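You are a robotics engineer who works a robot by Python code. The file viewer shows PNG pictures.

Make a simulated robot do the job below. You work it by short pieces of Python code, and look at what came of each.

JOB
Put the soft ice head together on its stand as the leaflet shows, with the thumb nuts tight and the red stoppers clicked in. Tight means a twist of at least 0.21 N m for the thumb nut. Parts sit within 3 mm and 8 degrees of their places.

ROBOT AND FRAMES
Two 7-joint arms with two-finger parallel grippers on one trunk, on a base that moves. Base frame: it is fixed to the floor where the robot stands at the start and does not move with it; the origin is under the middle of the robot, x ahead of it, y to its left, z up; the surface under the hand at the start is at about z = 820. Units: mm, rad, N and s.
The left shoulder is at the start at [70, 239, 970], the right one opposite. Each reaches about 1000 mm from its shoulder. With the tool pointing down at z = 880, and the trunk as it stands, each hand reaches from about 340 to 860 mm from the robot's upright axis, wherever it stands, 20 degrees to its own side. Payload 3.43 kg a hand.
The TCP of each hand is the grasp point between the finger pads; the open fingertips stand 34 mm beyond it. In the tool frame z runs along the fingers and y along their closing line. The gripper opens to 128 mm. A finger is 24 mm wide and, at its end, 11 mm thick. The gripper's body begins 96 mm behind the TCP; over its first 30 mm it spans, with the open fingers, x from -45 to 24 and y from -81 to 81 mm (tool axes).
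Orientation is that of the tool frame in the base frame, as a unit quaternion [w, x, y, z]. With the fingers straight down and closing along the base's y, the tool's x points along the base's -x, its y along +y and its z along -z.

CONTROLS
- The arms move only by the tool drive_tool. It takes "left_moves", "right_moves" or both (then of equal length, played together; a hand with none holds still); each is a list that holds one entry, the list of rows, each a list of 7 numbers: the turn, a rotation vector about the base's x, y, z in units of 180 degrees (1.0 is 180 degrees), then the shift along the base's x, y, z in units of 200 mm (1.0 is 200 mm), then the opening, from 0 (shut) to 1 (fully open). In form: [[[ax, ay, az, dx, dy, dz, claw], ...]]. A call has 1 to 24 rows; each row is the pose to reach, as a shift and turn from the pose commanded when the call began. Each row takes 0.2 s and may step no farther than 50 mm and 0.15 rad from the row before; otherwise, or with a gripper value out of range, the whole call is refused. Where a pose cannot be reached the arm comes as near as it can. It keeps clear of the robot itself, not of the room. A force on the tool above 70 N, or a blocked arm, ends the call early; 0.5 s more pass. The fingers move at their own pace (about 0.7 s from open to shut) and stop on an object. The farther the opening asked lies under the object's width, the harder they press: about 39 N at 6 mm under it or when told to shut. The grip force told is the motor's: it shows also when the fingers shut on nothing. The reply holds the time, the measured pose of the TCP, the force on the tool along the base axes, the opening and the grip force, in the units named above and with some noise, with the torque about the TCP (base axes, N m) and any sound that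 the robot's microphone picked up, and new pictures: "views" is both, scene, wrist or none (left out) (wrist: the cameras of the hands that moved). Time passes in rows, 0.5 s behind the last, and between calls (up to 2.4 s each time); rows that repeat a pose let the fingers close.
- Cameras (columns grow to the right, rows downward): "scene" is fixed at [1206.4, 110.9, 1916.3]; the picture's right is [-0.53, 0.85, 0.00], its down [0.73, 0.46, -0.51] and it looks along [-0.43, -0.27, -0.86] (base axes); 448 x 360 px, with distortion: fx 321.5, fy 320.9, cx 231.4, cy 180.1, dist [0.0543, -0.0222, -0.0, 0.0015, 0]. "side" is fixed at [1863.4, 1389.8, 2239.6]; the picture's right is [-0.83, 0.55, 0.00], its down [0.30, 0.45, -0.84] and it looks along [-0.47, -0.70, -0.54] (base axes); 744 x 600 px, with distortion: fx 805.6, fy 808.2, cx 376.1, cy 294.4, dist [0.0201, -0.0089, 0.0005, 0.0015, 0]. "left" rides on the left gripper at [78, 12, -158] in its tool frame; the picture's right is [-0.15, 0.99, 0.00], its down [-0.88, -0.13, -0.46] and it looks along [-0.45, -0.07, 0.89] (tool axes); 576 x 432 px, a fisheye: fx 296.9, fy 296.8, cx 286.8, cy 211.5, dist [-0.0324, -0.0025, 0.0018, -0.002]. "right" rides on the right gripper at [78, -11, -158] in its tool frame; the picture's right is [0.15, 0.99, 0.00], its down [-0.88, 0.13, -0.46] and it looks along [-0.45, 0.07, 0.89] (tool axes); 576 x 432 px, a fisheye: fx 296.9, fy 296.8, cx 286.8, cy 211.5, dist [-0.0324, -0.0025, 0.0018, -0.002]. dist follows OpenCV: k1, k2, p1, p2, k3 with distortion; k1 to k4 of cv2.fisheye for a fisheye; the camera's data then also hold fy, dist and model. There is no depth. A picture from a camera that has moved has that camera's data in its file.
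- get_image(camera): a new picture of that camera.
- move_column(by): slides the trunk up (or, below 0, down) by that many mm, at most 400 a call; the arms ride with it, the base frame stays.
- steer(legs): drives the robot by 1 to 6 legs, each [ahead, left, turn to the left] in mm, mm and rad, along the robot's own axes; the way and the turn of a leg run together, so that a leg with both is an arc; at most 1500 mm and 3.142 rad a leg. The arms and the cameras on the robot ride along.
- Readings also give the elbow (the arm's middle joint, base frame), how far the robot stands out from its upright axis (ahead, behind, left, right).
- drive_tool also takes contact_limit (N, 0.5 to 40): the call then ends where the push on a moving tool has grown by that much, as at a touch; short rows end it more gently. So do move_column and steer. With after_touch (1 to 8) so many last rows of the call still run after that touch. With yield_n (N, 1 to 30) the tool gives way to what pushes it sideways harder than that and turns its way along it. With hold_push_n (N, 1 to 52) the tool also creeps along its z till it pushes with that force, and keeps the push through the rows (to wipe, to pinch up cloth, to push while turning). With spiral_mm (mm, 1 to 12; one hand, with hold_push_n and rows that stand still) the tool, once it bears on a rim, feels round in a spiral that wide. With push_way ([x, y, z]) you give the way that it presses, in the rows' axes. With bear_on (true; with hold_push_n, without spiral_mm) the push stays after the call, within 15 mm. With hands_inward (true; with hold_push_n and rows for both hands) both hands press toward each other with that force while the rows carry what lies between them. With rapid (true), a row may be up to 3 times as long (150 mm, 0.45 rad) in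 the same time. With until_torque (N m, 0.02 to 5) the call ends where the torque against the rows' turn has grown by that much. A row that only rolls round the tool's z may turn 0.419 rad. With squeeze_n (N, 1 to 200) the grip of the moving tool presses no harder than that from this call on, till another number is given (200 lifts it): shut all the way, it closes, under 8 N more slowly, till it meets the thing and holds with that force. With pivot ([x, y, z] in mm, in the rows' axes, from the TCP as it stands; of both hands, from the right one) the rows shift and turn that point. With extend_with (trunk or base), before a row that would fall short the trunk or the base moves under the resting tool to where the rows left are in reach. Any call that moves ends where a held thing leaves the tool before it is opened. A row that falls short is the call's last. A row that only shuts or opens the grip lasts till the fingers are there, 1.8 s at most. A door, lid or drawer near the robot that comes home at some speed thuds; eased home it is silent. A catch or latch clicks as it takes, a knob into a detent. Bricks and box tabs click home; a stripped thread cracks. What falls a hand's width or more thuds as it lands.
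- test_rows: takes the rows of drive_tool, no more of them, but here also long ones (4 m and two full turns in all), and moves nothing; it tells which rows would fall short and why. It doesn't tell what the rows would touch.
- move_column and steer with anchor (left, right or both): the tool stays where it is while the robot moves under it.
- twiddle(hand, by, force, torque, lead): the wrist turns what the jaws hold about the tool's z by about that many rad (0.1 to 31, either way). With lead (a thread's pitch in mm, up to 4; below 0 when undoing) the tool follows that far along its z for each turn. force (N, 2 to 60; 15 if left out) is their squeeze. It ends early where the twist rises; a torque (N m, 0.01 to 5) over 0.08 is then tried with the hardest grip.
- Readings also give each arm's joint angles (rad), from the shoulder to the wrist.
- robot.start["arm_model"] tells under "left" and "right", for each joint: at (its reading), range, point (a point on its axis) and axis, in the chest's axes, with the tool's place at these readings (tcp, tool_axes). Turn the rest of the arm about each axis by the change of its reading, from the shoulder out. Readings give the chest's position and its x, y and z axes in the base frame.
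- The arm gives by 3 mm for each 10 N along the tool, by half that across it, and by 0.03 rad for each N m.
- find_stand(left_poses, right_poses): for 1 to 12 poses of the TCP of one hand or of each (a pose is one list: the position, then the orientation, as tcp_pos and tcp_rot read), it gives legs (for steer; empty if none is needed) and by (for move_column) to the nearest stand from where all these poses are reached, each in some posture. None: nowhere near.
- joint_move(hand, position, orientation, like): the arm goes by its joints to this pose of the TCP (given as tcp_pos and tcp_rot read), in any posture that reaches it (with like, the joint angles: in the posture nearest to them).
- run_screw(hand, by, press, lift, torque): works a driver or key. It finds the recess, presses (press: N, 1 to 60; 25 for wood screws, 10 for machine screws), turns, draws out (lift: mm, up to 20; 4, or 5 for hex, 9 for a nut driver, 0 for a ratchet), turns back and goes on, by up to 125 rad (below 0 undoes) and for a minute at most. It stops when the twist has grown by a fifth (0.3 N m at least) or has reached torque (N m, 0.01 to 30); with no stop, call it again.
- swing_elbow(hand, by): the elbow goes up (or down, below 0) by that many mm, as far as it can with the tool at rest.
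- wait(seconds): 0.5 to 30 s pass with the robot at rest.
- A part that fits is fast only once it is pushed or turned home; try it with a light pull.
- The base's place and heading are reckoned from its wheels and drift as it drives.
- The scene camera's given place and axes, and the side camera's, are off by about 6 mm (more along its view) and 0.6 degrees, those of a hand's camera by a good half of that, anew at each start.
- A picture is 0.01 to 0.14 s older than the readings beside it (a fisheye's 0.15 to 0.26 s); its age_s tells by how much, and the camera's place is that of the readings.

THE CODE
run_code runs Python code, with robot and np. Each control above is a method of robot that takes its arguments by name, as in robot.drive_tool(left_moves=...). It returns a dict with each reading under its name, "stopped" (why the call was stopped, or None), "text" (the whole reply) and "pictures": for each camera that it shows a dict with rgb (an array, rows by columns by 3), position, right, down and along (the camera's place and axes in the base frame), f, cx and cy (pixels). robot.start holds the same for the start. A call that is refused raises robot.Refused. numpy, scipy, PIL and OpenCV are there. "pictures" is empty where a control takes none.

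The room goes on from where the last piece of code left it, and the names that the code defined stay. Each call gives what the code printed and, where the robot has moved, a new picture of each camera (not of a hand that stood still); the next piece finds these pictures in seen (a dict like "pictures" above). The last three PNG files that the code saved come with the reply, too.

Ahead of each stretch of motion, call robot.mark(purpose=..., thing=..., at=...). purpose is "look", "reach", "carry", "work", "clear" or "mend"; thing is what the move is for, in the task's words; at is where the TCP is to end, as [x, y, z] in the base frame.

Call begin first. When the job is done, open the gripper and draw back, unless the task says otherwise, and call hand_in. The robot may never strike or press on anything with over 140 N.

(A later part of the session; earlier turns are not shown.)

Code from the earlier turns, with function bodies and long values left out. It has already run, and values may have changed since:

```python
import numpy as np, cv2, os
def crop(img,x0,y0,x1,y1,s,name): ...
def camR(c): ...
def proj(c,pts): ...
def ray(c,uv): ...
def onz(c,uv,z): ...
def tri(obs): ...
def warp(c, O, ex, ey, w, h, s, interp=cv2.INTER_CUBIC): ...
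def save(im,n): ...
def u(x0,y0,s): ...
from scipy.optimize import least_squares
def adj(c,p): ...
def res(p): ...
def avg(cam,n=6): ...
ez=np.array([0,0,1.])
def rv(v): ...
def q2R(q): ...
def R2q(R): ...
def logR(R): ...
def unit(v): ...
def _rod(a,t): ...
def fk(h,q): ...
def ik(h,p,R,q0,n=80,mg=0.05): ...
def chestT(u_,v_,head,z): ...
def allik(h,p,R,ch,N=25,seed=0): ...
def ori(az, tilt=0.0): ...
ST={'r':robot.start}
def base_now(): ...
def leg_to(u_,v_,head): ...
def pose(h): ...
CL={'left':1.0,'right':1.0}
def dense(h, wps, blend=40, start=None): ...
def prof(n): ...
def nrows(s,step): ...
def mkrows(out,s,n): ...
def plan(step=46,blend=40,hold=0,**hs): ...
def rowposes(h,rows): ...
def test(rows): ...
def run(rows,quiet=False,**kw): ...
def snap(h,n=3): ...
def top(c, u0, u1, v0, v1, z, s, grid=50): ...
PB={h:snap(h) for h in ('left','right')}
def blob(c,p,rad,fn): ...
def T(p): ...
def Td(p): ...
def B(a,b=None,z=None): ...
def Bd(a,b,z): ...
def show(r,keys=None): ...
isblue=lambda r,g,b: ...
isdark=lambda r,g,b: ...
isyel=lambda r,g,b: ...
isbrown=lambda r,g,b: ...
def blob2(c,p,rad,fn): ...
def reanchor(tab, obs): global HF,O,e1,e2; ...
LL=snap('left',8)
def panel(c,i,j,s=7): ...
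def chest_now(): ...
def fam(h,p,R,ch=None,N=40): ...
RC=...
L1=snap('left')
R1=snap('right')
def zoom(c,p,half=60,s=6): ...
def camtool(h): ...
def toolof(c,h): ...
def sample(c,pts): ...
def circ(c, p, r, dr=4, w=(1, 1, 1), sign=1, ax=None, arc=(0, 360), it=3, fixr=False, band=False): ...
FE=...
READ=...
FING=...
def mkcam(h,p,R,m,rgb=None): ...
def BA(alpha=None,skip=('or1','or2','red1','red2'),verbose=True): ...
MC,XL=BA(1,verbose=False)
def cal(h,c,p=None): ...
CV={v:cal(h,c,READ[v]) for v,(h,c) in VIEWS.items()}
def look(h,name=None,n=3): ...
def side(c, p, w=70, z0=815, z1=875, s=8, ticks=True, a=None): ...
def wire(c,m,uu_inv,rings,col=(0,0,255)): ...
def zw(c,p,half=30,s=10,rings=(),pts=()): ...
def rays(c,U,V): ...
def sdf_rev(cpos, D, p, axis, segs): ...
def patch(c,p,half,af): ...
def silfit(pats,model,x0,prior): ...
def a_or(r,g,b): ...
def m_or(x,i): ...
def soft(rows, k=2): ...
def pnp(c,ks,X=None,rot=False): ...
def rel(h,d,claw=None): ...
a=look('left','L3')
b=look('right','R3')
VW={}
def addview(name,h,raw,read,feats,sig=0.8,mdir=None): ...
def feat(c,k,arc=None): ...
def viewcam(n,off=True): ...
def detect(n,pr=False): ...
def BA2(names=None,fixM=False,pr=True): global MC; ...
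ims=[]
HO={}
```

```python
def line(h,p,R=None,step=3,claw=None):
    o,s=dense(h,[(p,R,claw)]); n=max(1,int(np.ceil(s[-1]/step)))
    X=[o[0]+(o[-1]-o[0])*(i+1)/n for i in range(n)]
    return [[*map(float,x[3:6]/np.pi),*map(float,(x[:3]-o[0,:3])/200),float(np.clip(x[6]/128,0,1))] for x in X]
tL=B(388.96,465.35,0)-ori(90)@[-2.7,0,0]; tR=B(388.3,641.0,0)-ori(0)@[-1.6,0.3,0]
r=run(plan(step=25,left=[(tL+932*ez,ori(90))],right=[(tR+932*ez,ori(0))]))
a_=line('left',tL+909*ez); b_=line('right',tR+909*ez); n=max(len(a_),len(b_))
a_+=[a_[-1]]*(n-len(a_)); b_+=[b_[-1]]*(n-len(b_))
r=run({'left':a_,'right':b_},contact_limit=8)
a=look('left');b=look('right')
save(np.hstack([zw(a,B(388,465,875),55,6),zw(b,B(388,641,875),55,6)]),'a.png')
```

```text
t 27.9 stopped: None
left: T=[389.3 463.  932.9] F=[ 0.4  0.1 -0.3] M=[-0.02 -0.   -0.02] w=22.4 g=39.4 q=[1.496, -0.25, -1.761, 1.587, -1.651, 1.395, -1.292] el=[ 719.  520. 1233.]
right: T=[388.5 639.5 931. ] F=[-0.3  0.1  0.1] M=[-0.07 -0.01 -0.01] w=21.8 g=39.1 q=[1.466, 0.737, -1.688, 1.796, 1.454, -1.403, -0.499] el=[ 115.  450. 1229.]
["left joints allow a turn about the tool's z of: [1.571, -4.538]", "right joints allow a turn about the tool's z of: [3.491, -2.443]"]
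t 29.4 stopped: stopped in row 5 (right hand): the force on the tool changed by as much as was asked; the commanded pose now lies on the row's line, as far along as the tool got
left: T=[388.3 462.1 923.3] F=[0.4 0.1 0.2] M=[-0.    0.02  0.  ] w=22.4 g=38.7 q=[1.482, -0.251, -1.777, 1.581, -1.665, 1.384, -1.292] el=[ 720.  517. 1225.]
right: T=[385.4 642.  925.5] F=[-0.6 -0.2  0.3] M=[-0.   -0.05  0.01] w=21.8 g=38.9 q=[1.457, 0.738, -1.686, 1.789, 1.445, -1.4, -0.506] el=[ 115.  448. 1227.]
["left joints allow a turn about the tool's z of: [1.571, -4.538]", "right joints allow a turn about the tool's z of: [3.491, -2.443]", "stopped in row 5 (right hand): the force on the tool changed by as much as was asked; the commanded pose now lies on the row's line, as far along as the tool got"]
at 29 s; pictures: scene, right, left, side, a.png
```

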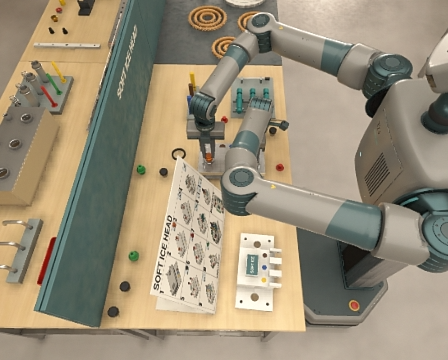

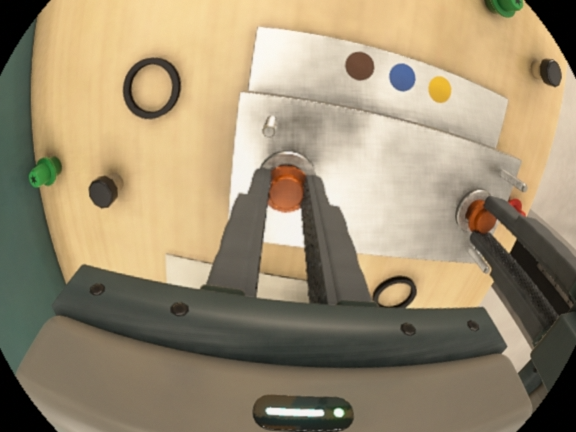

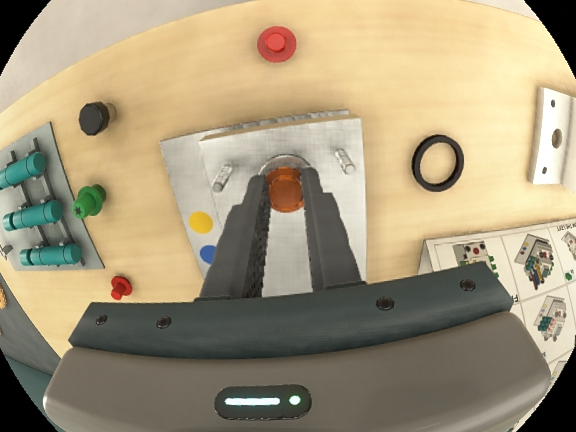

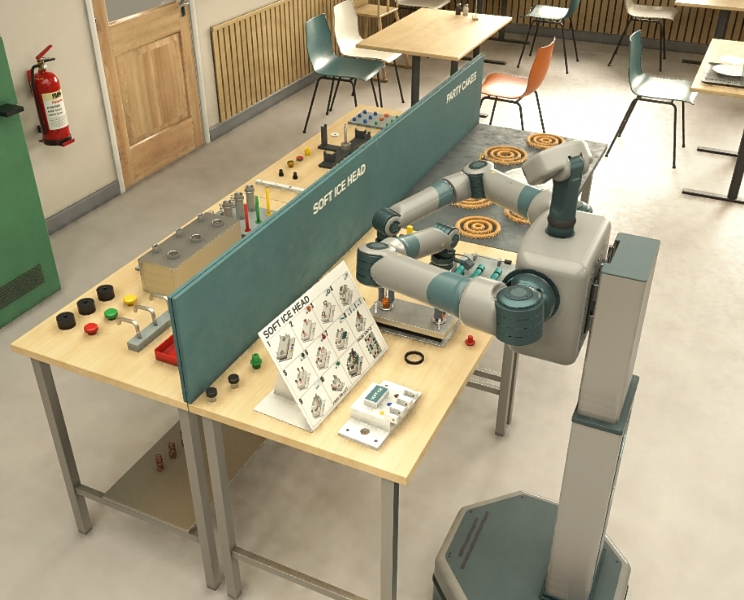

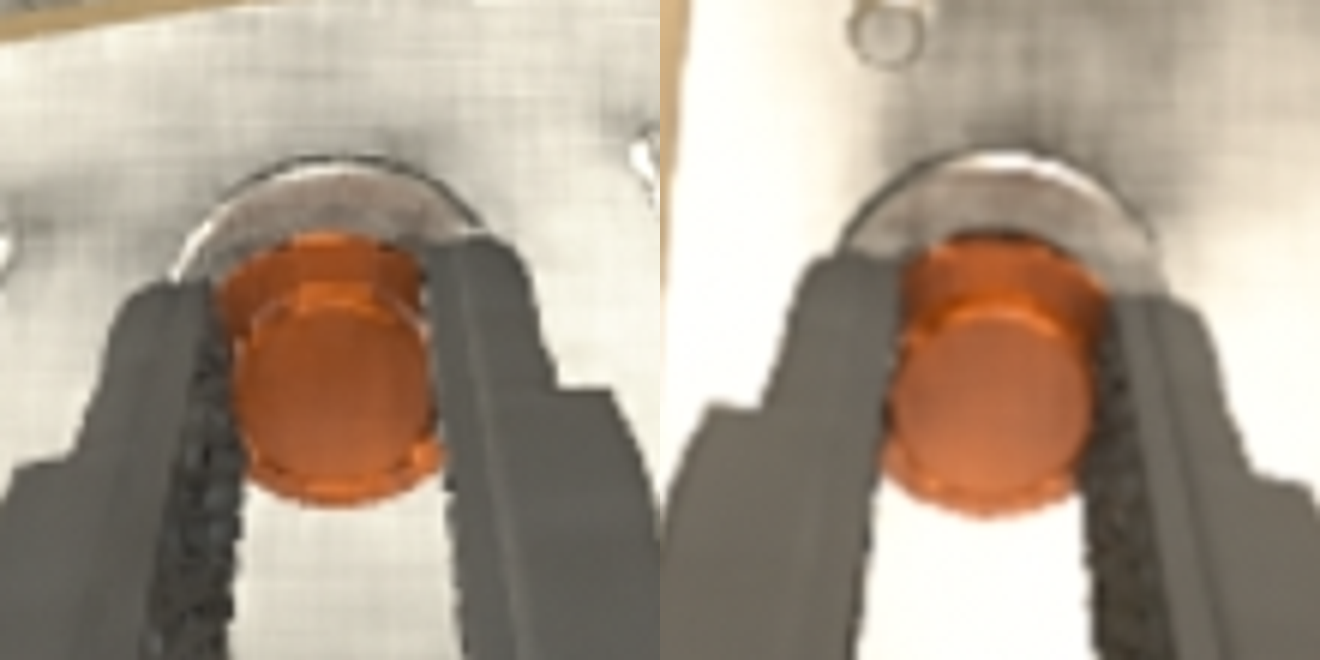

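```python
a_=[rel('left',(0.2,0.2,0))]+[rel('left',(0.3,0.3,-14.5*f)) for f in np.linspace(0,1,7)[1:]]
b_=[rel('right',(1.2,-0.7,0.5))]+[rel('right',(1.2,-0.7,-16.5*f)) for f in np.linspace(0,1,7)[1:]]
r=run({'left':a_,'right':b_},contact_limit=10)
```

```text
t 31.2 stopped: None
left: T=[389.4 461.9 911.6] F=[0.2 1.7 7. ] M=[-0.04  0.1  -0.03] w=22.4 g=38.4 q=[1.466, -0.255, -1.792, 1.567, -1.679, 1.374, -1.295] el=[ 714.  515. 1220.]
right: T=[387.2 641.7 910.8] F=[-3.6  0.1  5.1] M=[-0.07 -0.09 -0.02] w=21.8 g=38.6 q=[1.433, 0.731, -1.691, 1.777, 1.421, -1.384, -0.504] el=[ 114.  445. 1218.]
["left joints allow a turn about the tool's z of: [1.571, -4.538]", "right joints allow a turn about the tool's z of: [3.491, -2.443]"]
at 31 s; pictures: scene, right, left, side
```

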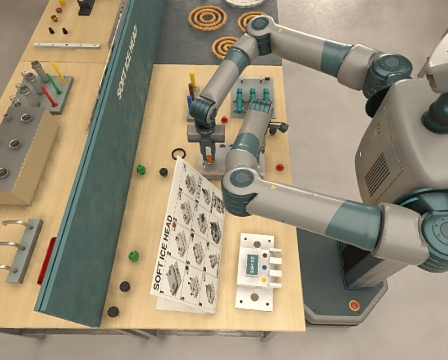

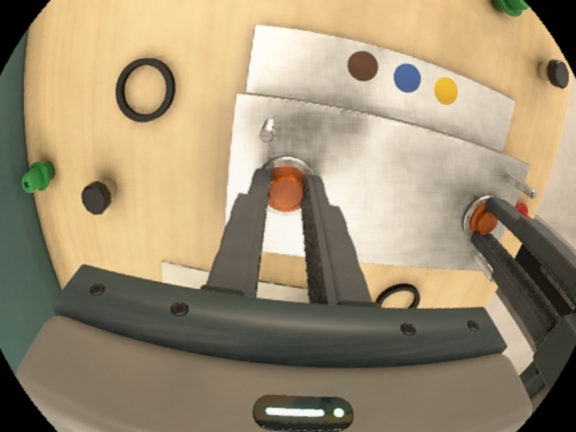

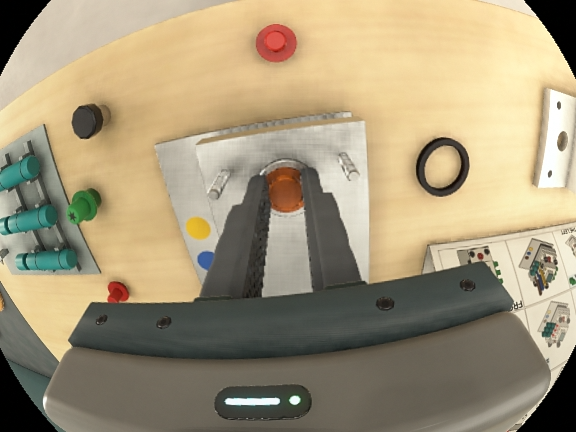

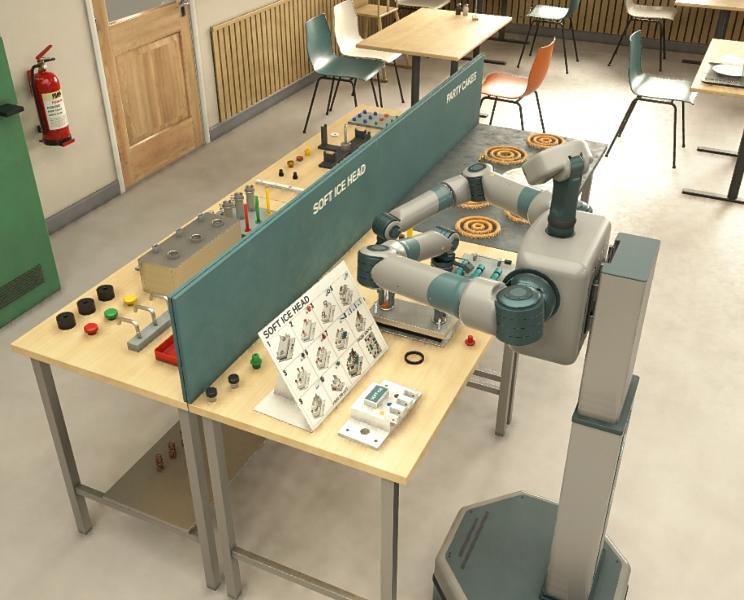

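```python
def chain(*rowsets):
    out={}
    for h in rowsets[0]:
        acc=list(rowsets[0][h])
        for rs in rowsets[1:]:
            b=np.array(acc[-1])
            for x in rs[h]:
                x=np.array(x); acc.append([*map(float,logR(rv(np.pi*x[:3])@rv(np.pi*b[:3]))/np.pi),*map(float,x[3:6]+b[3:6]),float(x[6])])
        out[h]=acc
    return out
robot.mark(purpose='clear',thing='orange bearings',at=B(387,641,965).tolist())
r=run({'left':[rel('left',(0,0,2),36)],'right':[rel('right',(0,0,1.5),36)]},quiet=True)
robot.mark(purpose='reach',thing='O-rings',at=(XL['ring1']*[1,1,0]+854*ez).tolist())
pL,pR=T(pose('left')[0]),T(pose('right')[0]); r2=T(XL['ring2']); r1=T(XL['ring1'])
rows=soft(plan(step=40,blend=35,left=[(B(pL[0],pL[1],975),None,40),(B(r2[0],r2[1],975),None,72),(B(r2[0],r2[1],854),ori(90),72)],right=[(B(pR[0],pR[1],975),None,40),(B(r1[0],r1[1],975),None,72),(B(r1[0],r1[1],854),ori(0),72)]),3)
r=run(rows)
a=look('left','L4');b=look('right','R4')
save(np.hstack([zw(a,XL['ring2'],70,5),zw(b,XL['ring1'],70,5)]),'a.png')
```

```text
t 35.2 stopped: None
left: T=[537.2 482.7 854.6] F=[ 0.5  0.5 -0.7] M=[ 0.03  0.04 -0.01] w=72.3 g=0.0 q=[1.398, 0.086, -1.878, 1.864, -1.841, 1.312, -1.3] el=[ 860.  534. 1184.]
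right: T=[334.9 774.8 854.1] F=[ 0.7  0.1 -0.3] M=[-0.04  0.01  0.01] w=72.1 g=0.0 q=[1.353, 0.555, -1.655, 1.145, 1.475, -1.314, -0.958] el=[ 180.  485. 1185.]
["left joints allow a turn about the tool's z of: [1.745, -4.712]", "right joints allow a turn about the tool's z of: [4.014, -1.92]"]
at 35 s; pictures: scene, right, left, side, a.png
```

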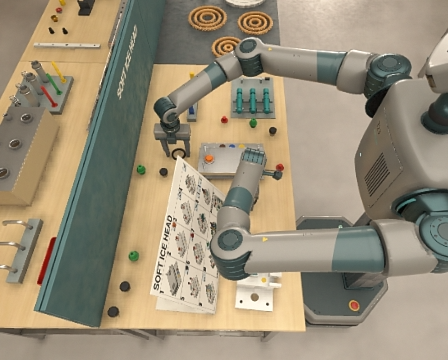

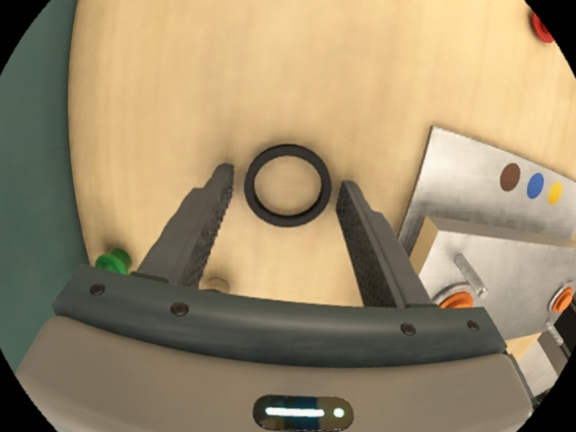

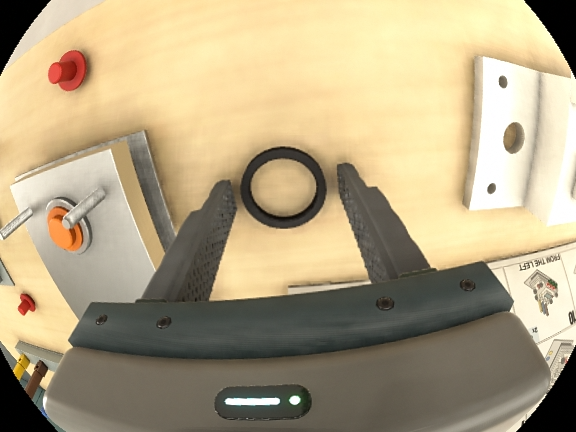

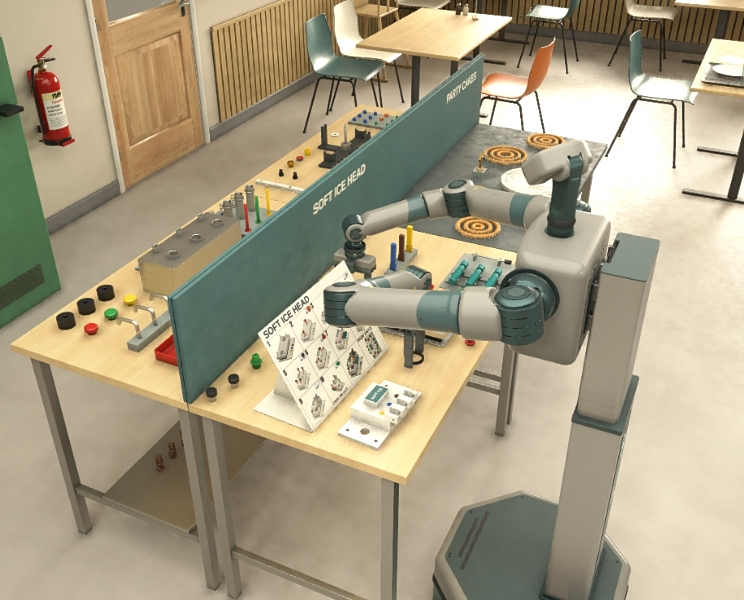

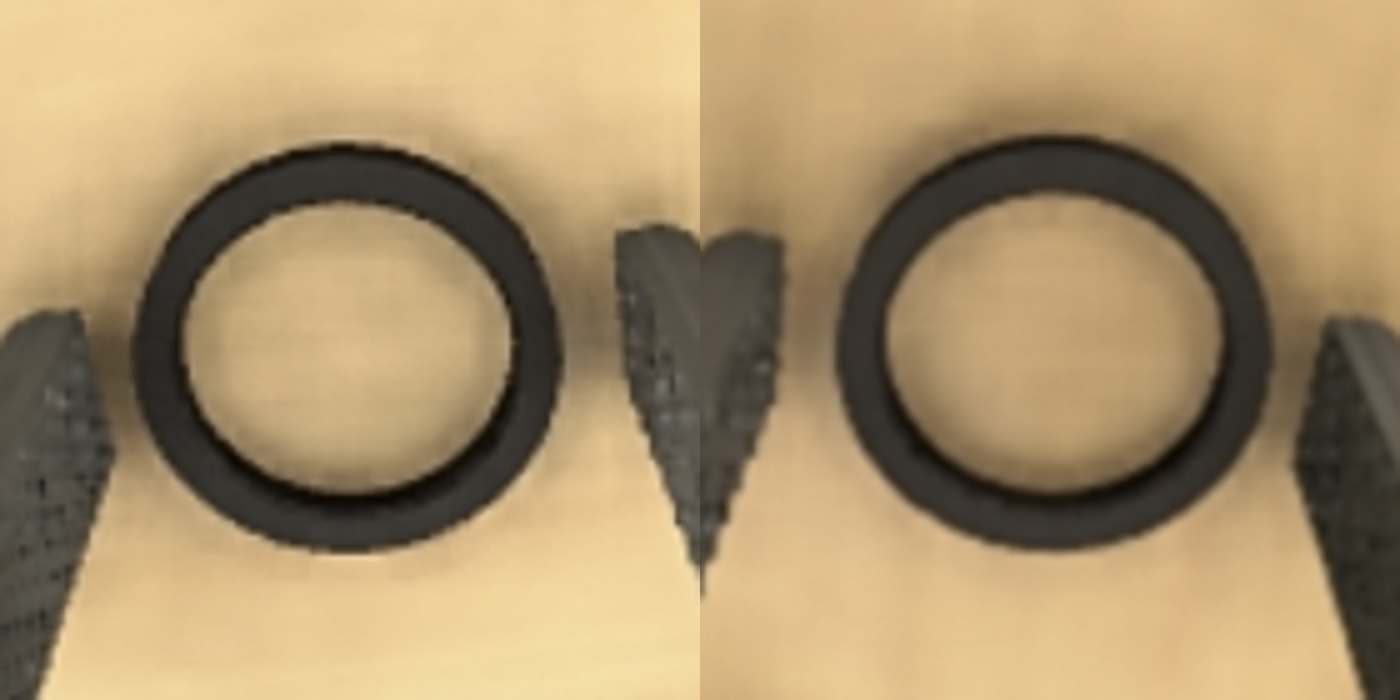

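```python
addview('L4','left',a['raw'],a['tool'][0],['ring2','hh1','hs1'],0.8,Bd(0,0,-1)); addview('R4','right',b['raw'],b['tool'][0],['ring1','blue','brown','yellow'],0.8,Bd(0,0,-1))
detect('L4',1);detect('R4',1)
r=run({'left':[rel('left',(-0.6,0,-0.9),62),rel('left',(-0.6,0,-0.9),0)],'right':[rel('right',(-0.5,-0.5,-0.6),62),rel('right',(-0.5,-0.5,-0.6),0)]},squeeze_n=15)
a=look('left','L5');b=look('right','R5')
for c,h in ((a,'left'),(b,'right')):
    p,R=c['tool']; q,rr,e=circ(c,p+R@[0,0,32],25.7,band=True,dr=7,ax=(R[:,0],R[:,1])); q2,r2_,e2_=circ(c,p+R@[0,0,32],22.4,dr=2.5,sign=-1,ax=(R[:,0],R[:,1])); print(h,R.T@(q-p),rr,e,R.T@(q2-p),r2_,e2_)
studs=[B(388.7+su*42,553.2+sv*105,z) for su in (-1,1) for sv in (-1,1) for z in (871,909)]
save(np.vstack([np.hstack([zw(CV['L3'],B(388,450,890),70,5,pts=studs),zw(CV['R2'],B(388,660,890),100,3.5,pts=studs)]),np.hstack([zw(CV['R3'],B(388,450,890),70,5,pts=studs),zw(a,B(388,450,890),70,5,pts=studs)])]),'a.png')
```

```text
L4 ring2 [535.69 482.34 822.95] 25.8 0.09
  L4 hh1 [719.18 458.07 831.42] 12.8 0.1
  L4 hs1 [705.69 414.65 831.01] 4.8 0.07
  R4 ring1 [332.74 774.11 822.28] 25.8 0.08
  R4 blue [292.37 554.35 825.63] 12.7 0.07
  R4 brown [292.3  594.15 825.45] 12.7 0.05
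  R4 yellow [292.47 514.7  825.75] 12.4 0.08
t 36.4 stopped: None
left: T=[536.1 481.1 854.1] F=[-0.3  0.1  2.6] M=[0.02 0.05 0.  ] w=56.1 g=13.0 q=[1.398, 0.082, -1.88, 1.862, -1.841, 1.316, -1.299] el=[ 860.  534. 1185.]
right: T=[335.4 772.4 853.7] F=[-0.8  0.4  1.5] M=[-0.05 -0.03  0.06] w=57.0 g=13.9 q=[1.349, 0.557, -1.653, 1.141, 1.478, -1.312, -0.963] el=[ 176.  484. 1183.]
["left joints allow a turn about the tool's z of: [1.745, -4.712]", "right joints allow a turn about the tool's z of: [4.014, -1.92]"]
left [ 0.23 -0.13 32.  ] 25.744985968200258 0.11555395480311148 [ 0.24 -0.05 32.  ] 21.833963767284835 0.24165401467367253
right [ 1.12 -0.07 32.  ] 25.835064847350775 0.09935717915412212 [ 0.99  0.14 32.  ] 21.990867328822787 0.2520933427797658
at 36 s; pictures: scene, right, left, side, a.png
```

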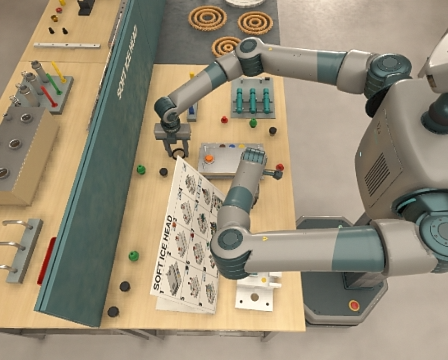

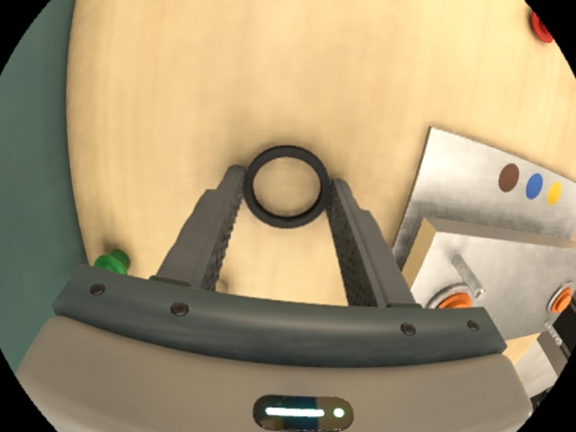

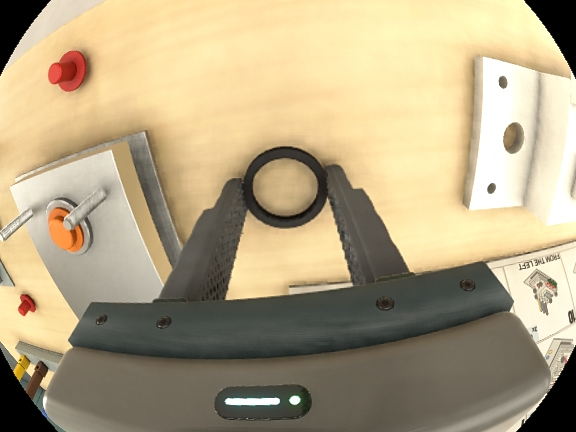

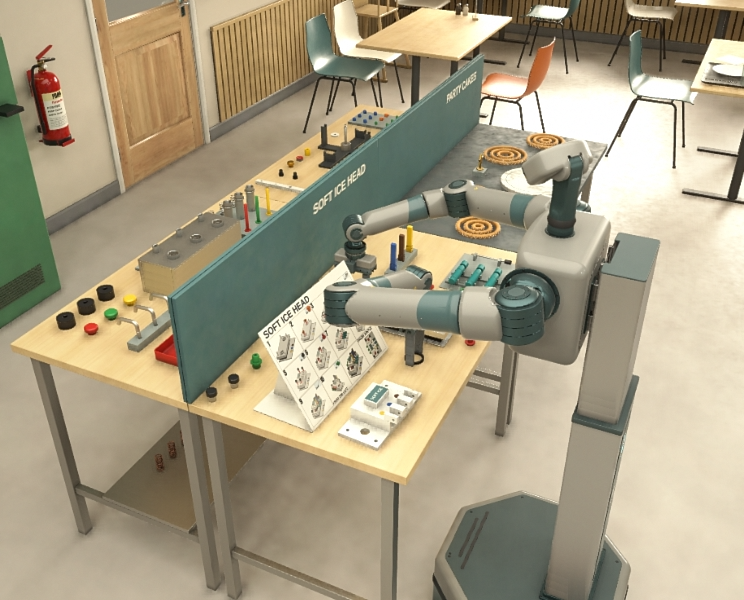

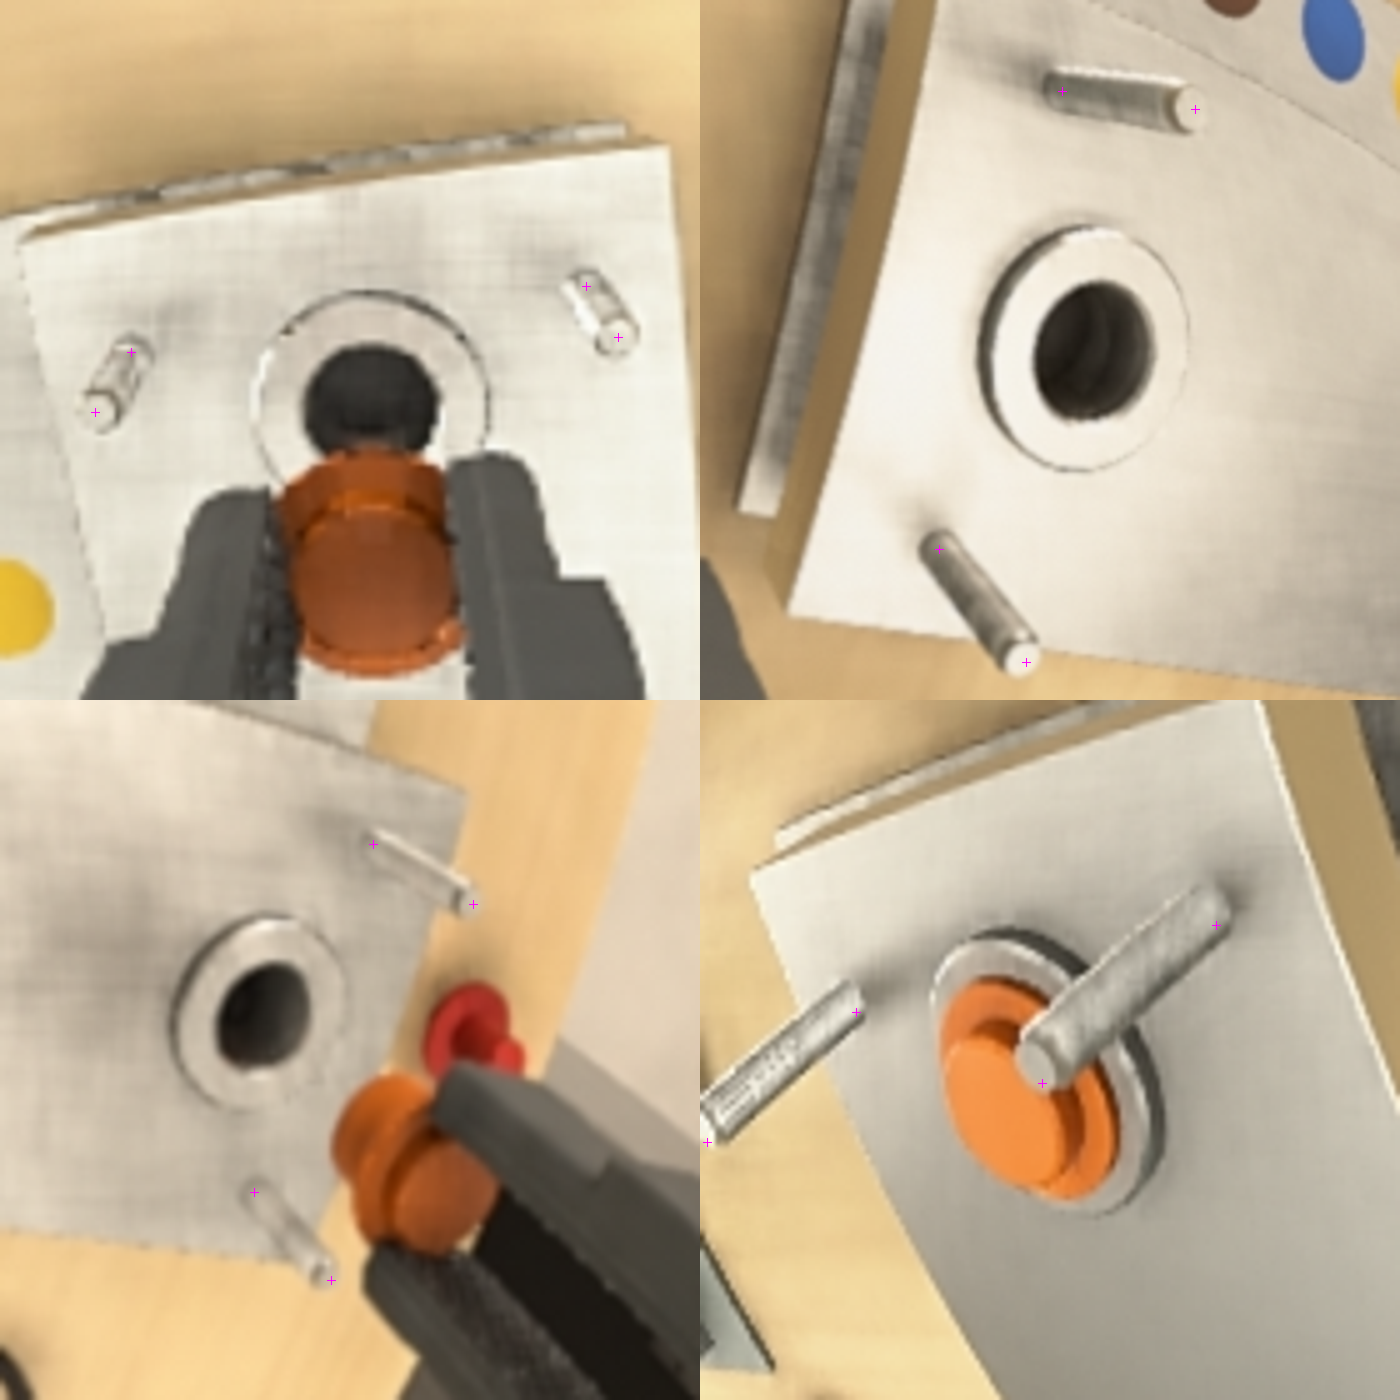

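```python
def pnp(c,ks,rot=0.001,pr=False):
    ob=[];kk=[]
    for k in ks:
        k,arc=(k,None) if isinstance(k,str) else k
        p,r,e=feat(c,k,arc); ob.append(proj(c,p)); kk.append(k)
        if pr: print('  ',k,T(p),round(r,1),round(e,2))
    pt=c['tool'][0]
    def cm(x): return mkcam(c['hand'],pt+x[:3],rv(x[3:])@c['tool'][1],MC[c['hand']],c['rgb'])
    f=lambda x:np.r_[(proj(cm(x),np.array([XL[k] for k in kk]))-np.array(ob)).ravel()/.2,x[3:]/rot,x[:3]/3]
    s=least_squares(f,np.zeros(6),x_scale=[1,1,1,.002,.002,.002],loss='soft_l1'); cc=cm(s.x); cc['raw']=c.get('raw')
    print('pnp shift',Td(s.x[:3]),'rot',np.degrees(Td(s.x[3:])),'res',np.abs(s.fun[:-6]*.2).max().round(2),'tool',T(cc['tool'][0])); return cc
for n,ks in (('L4',['hh1','hs1']),('L5',['hh1','hs1']),('R4',['blue','brown','yellow']),('R5',['blue','brown','yellow'])):
    c=CV[n]; print(n,'read',T(c['tool'][0]),'cam',T(toolof(c['raw'],c['hand'])[0])); pnp(c,ks,1e-5)
```

```text
L4 read [537.24 482.71 854.6 ] cam [538.2  484.29 855.26]
pnp shift [ 1.06  0.74 -1.49] rot [-0. -0.  0.] res 0.09 tool [538.3  483.46 853.11]
L5 read [536.14 481.13 854.1 ] cam [537.71 483.13 855.46]
pnp shift [ 1.71  1.96 -0.63] rot [-0.  0.  0.] res 0.12 tool [537.85 483.09 853.47]
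R4 read [334.88 774.81 854.1 ] cam [336.08 773.46 855.06]
pnp shift [ 1.13 -0.14  0.77] rot [ 0.  0. -0.] res 0.03 tool [336.01 774.66 854.87]
R5 read [335.42 772.39 853.7 ] cam [333.79 773.68 854.99]
pnp shift [-0.01  0.52  0.76] rot [ 0. -0. -0.] res 0.16 tool [335.41 772.92 854.46]
at 36 s; pictures: none, as the robot has not moved
```

```python
EST={}
def rd(h): r=ST['r']; return np.array(r[h+'_tcp_pos'],float),q2R(r[h+'_tcp_rot'])
def defl(h):
    F=np.array(ST['r'].get(h+'_ft_force',[0,0,0]),float)-LOAD[h]; n=np.linalg.norm(F)
    if n<2: return np.zeros(3)
    z=rd(h)[1][:,2]; return 0.15*F+0.15*z*(F@z)
LOAD={'left':np.zeros(3),'right':np.zeros(3)}
def kupd(h,z,Rn):
    e=EST[h]; k=e['P']/(e['P']+Rn); e['p']=e['p']+k*(z-e['p']); e['P']*=1-k
def resync(h):
    p,R=rd(h); EST[h]=dict(p=p-defl(h),R=R,P=0.7,cam=False)
def pose(h): return EST[h]['p'].copy(),EST[h]['R'].copy()
def true(h): return EST[h]['p']+defl(h)
def track(h,row,r,reset=False):
    if reset or r['stopped']: return resync(h)
    e=EST[h]; d=200*np.array(row[3:6]); e['p']=e['p']+d; Rr=rv(np.pi*np.array(row[:3])); e['R']=Rr@e['R']; e['cam']=False
    e['P']+=0.25+(0.005*np.linalg.norm(d))**2+(2*np.pi*np.linalg.norm(row[:3]))**2
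    p,R=rd(h); df=defl(h); z=p-df
    if np.linalg.norm(z-e['p'])>4.5: e['P']+=9
    kupd(h,z,0.7+(0.3*np.linalg.norm(df))**2)
    if np.linalg.norm(df)<1.5 or np.linalg.norm(logR(R@e['R'].T))>0.06: e['R']=rv(0.7*logR(R@e['R'].T))@e['R']
def run(rows,quiet=False,**kw):
    n=len(list(rows.values())[0]); done=0; kw.setdefault('views','none')
    while done<n:
        m=n-done if n-done<=24 else (24 if n-done>30 else n-done-7)
        rr={}
        for h,v in rows.items():
            b=np.zeros(7) if done==0 else np.array(v[done-1])
            rr[h+'_moves']=[[[*map(float,logR(rv(np.pi*np.array(x[:3]))@rv(np.pi*b[:3]).T)/np.pi),*map(float,np.array(x[3:6])-b[3:6]),x[6]] for x in v[done:done+m]]]
        r=robot.drive_tool(**rr,**kw); done+=m; ST['r']={**ST['r'],**r}
        for h in rows: track(h,rr[h+'_moves'][0][-1],r,any(k in kw for k in ('hold_push_n','yield_n','pivot')))
        if r['stopped']: break
    for h,v in rows.items(): CL[h]=v[-1][6] if not r['stopped'] or v[0][6]==v[-1][6] else r[h+'_gripper_width']/128
    if not quiet:
        show(r,list(rows)); print('  est',{h:np.round(T(true(h)),1).tolist() for h in rows})
    return r
def look(h,name=None,n=3):
    c=snap(h,n); p,R=toolof(c,h)
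    if not EST[h]['cam']: kupd(h,p-defl(h),0.9+(0.3*np.linalg.norm(defl(h)))**2); EST[h]['cam']=True
    Rm=rv(0.5*logR(rd(h)[1]@R.T))@R
    cc=mkcam(h,true(h),Rm,MC[h],c['rgb']); cc['raw']=c
    if name: CV[name]=cc
    return cc
def fix(c,ks,name=None,**kw):
    cc=pnp(c,ks,**kw); h=c['hand']; kupd(h,cc['tool'][0]-defl(h),0.08)
    if name: CV[name]=cc
    return cc
for h in ('left','right'): resync(h)
_show0=show
def show(r,keys=None):
    import io,contextlib
    s=io.StringIO()
    with contextlib.redirect_stdout(s): _show0(r,keys)
    import re; print(re.sub(r'"(left|right) joints allow[^"]*",? ?','',s.getvalue()).replace('\n[]','').rstrip()); return r
pL,pR=T(pose('left')[0]),T(pose('right')[0])
robot.mark(purpose='carry',thing='O-rings',at=B(389.5,641,906).tolist())
hF=T(XL['holeF']); hN=T(XL['holeN'])
rows=plan(step=40,hold=1,blend=40,left=[(B(pL[0],pL[1],965),None),(B(490,440,965),ori(150))],right=[(B(pR[0],pR[1],975),None),(B(hF[0]+1,hF[1],975),None),(B(hF[0]+1,hF[1],935),ori(0))])
test(rows); r=run(rows)
b=fix(look('right'),['blue','brown','yellow'],'R6',pr=True)
p,R=b['tool']; q,rr,e=circ(b,p+R@[0,0,32],25.7,band=True,dr=7,ax=(R[:,0],R[:,1])); print(R.T@(q-p),rr,e,T(q))
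save(zw(b,XL['holeF'],70,6,rings=[(XL['holeF'],21.5)]),'a.png')
```

```text
14 rows; every row is in reach
t 39.5 stopped: None
left: T=[489.1 441.3 964.6] F=[-0.2 -0.6  0.1] M=[-0.02 -0.04 -0.01] w=56.0 g=12.5 q=[1.587, -0.038, -1.763, 1.946, -1.634, 1.386, -2.197] el=[ 810.  541. 1266.]
right: T=[389.1 641.7 937.2] F=[ 0.7  0.4 -0.4] M=[0.02 0.01 0.  ] w=57.0 g=14.3 q=[1.482, 0.735, -1.686, 1.798, 1.463, -1.417, -0.492] el=[ 114.  450. 1233.]
  est {'left': [489.2, 441.1, 964.6], 'right': [389.3, 641.5, 936.5]}
   blue [293.68 553.81 825.63] 12.6 0.05
   brown [293.6  593.55 825.45] 12.7 0.05
   yellow [293.75 514.13 825.75] 12.6 0.05
pnp shift [ 0.07 -0.07  1.27] rot [ 0. -0. -0.] res 0.03 tool [389.19 641.69 938.35]
[ 0.37  0.19 32.  ] 26.08477515166154 0.10984003714999346 [388.78 641.49 906.35]
at 40 s; pictures: scene, right, left, side, a.png
```

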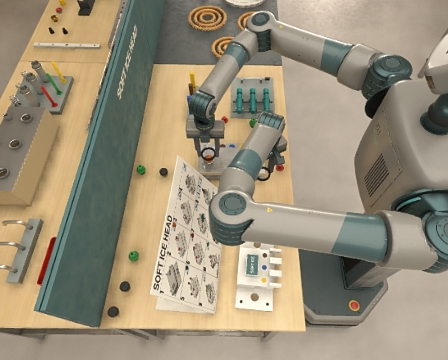

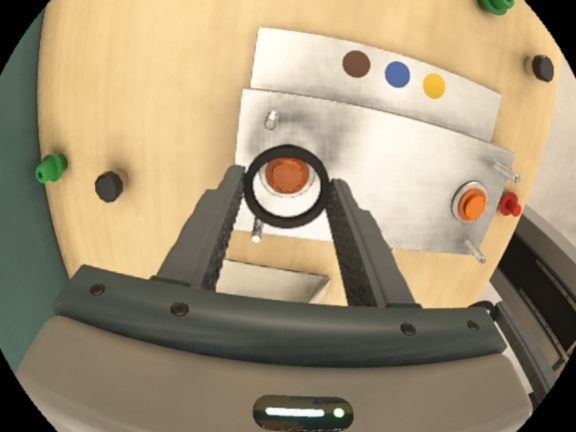

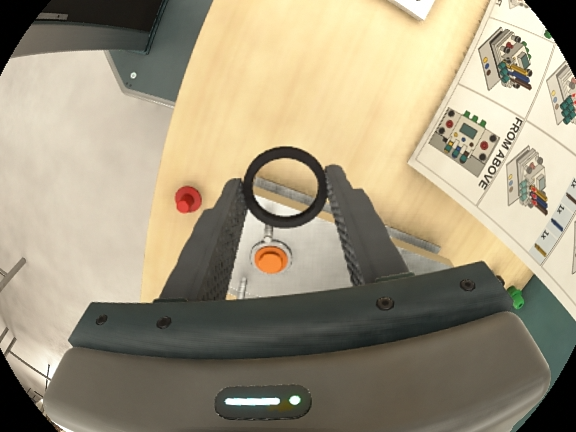

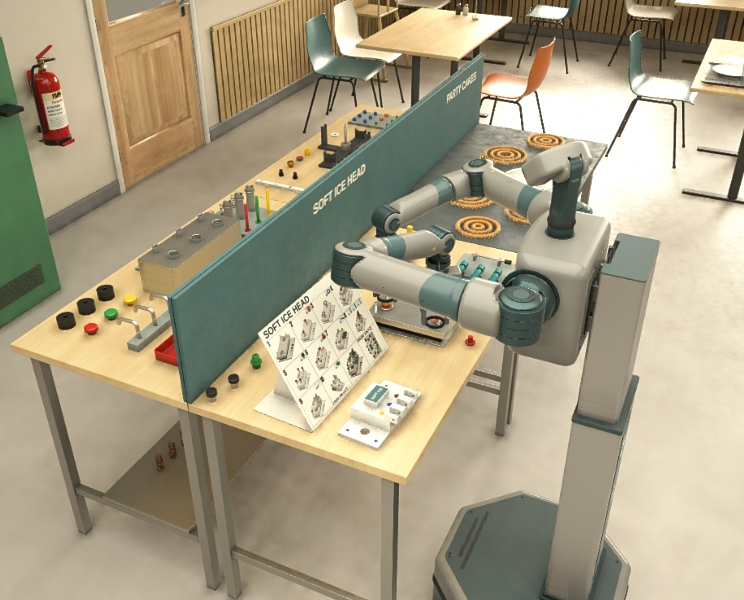

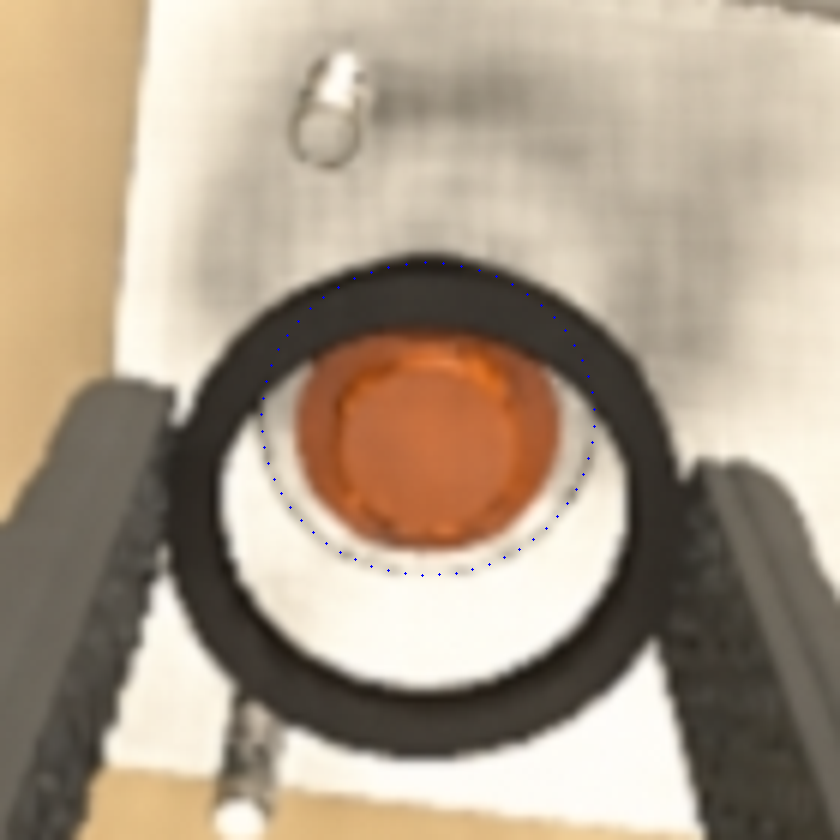

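```python
t=pose('right')[0]+(XL['holeF']-q)*[1,1,0]; t[2]=0
rows=soft(plan(step=12,right=[(t+904*ez,ori(0))]),3)
r=run(rows)
b=look('right','R7'); save(zw(b,XL['holeF'],70,6,rings=[(XL['holeF'],21.5)]),'a.png')
```

```text
t 41.0 stopped: None
right: T=[389.3 641.2 904.5] F=[-0.3 -0.4  5.3] M=[-0.01 -0.01  0.05] w=57.0 g=13.9 q=[1.428, 0.724, -1.698, 1.773, 1.414, -1.377, -0.496] el=[ 118.  448. 1215.]
  est {'right': [389.1, 641.3, 905.3]}
at 41 s; pictures: scene, right, side, a.png
```

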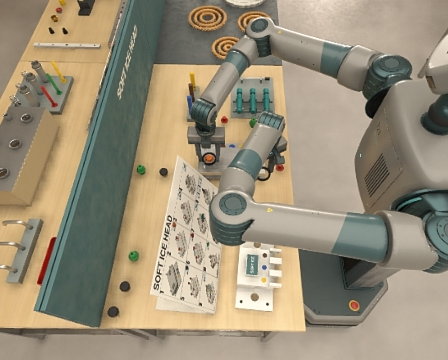

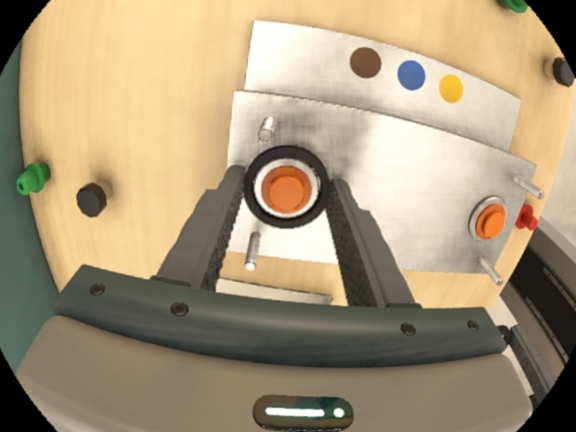

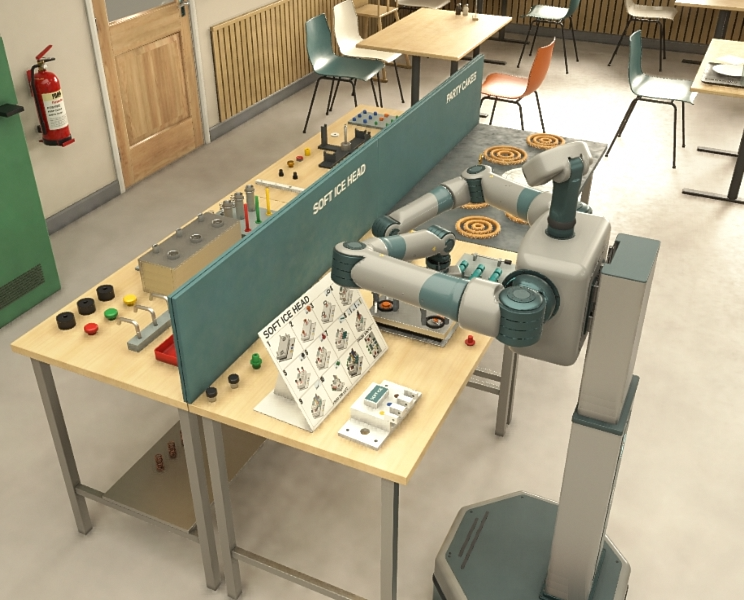

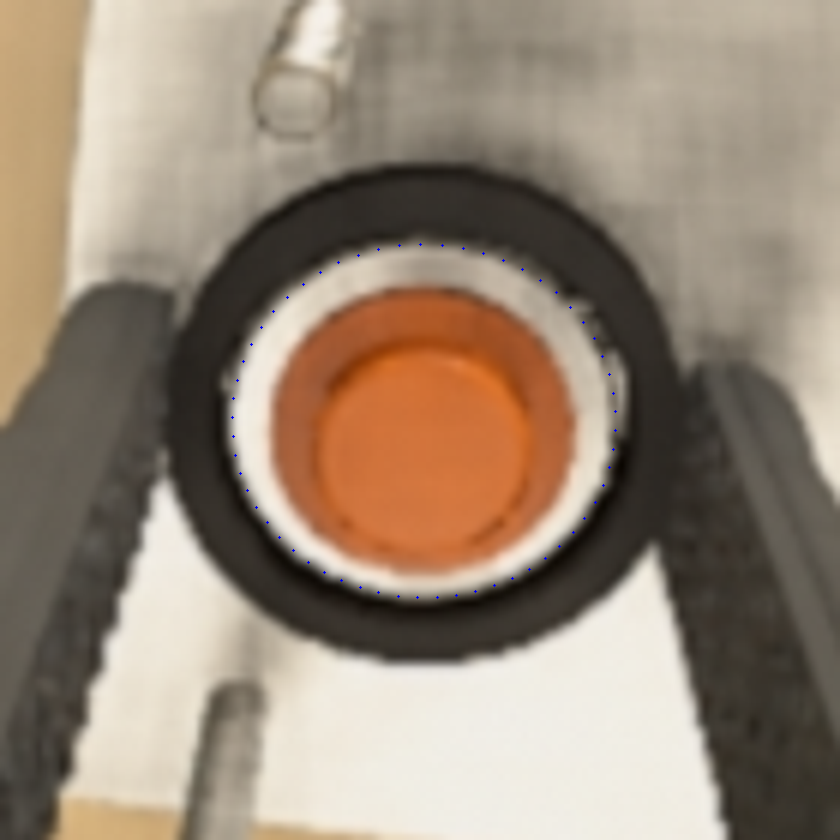

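```python
robot.mark(purpose='clear',thing='O-rings',at=B(389,641,975).tolist())
run({'right':[rel('right',(0,0,2),68)]},quiet=True)
robot.mark(purpose='carry',thing='O-rings',at=B(389,465,905).tolist())
pR=T(pose('right')[0]); tl=XL['holeN']*[1,1,0]-ori(150)@[0.2,0,0]
rows=plan(step=44,hold=1,blend=[35,80],right=[(B(pR[0],pR[1],980),None),(B(215,600,985),None),(B(200,400,960),ori(0),50)],left=[(tl+975*ez,None),(tl+955*ez,None),(tl+935*ez,ori(150))])
test(rows); r=run(rows)
a=look('left','L6'); b=look('right','R8')
p,R=a['tool']; q,rr,e=circ(a,p+R@[0,0,32],25.7,band=True,dr=7,ax=(R[:,0],R[:,1])); print(R.T@(q-p),rr,e,T(q))
print([ (np.round(T(x[0]),1),round(x[1],1),round(x[2],2)) for x in [circ(a,XL['holeN']+3*ez,17.3,dr=2.5,w=(0,0,1),arc=(60,240))]])
save(zw(a,XL['holeN'],70,6,rings=[(XL['holeN'],21.5)]),'a.png')
```

```text
12 rows; every row is in reach
t 44.4 stopped: None
left: T=[391.3 465.4 935.3] F=[-0.  -0.1  0.2] M=[-0.   -0.01  0.01] w=56.0 g=12.9 q=[1.518, -0.246, -1.782, 1.583, -1.628, 1.37, -2.351] el=[ 718.  522. 1242.]
right: T=[199.7 400.2 959.4] F=[ 0.1 -0.2 -0.2] M=[0.06 0.02 0.02] w=51.1 g=0.1 q=[1.424, 1.489, -1.679, 2.426, 1.361, -1.421, -0.613] el=[ -49.  178. 1256.]
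  est {'right': [199.8, 400.1, 959.5], 'left': [390.3, 465.4, 935.2]}
[-0.19 -0.15 32.  ] 26.026192018407208 0.09362257418976228 [389.92 466.04 903.39]
[(array([389.3, 464.9, 877.2]), np.float64(16.8), np.float64(0.12))]
at 44 s; pictures: scene, right, left, side, a.png
```

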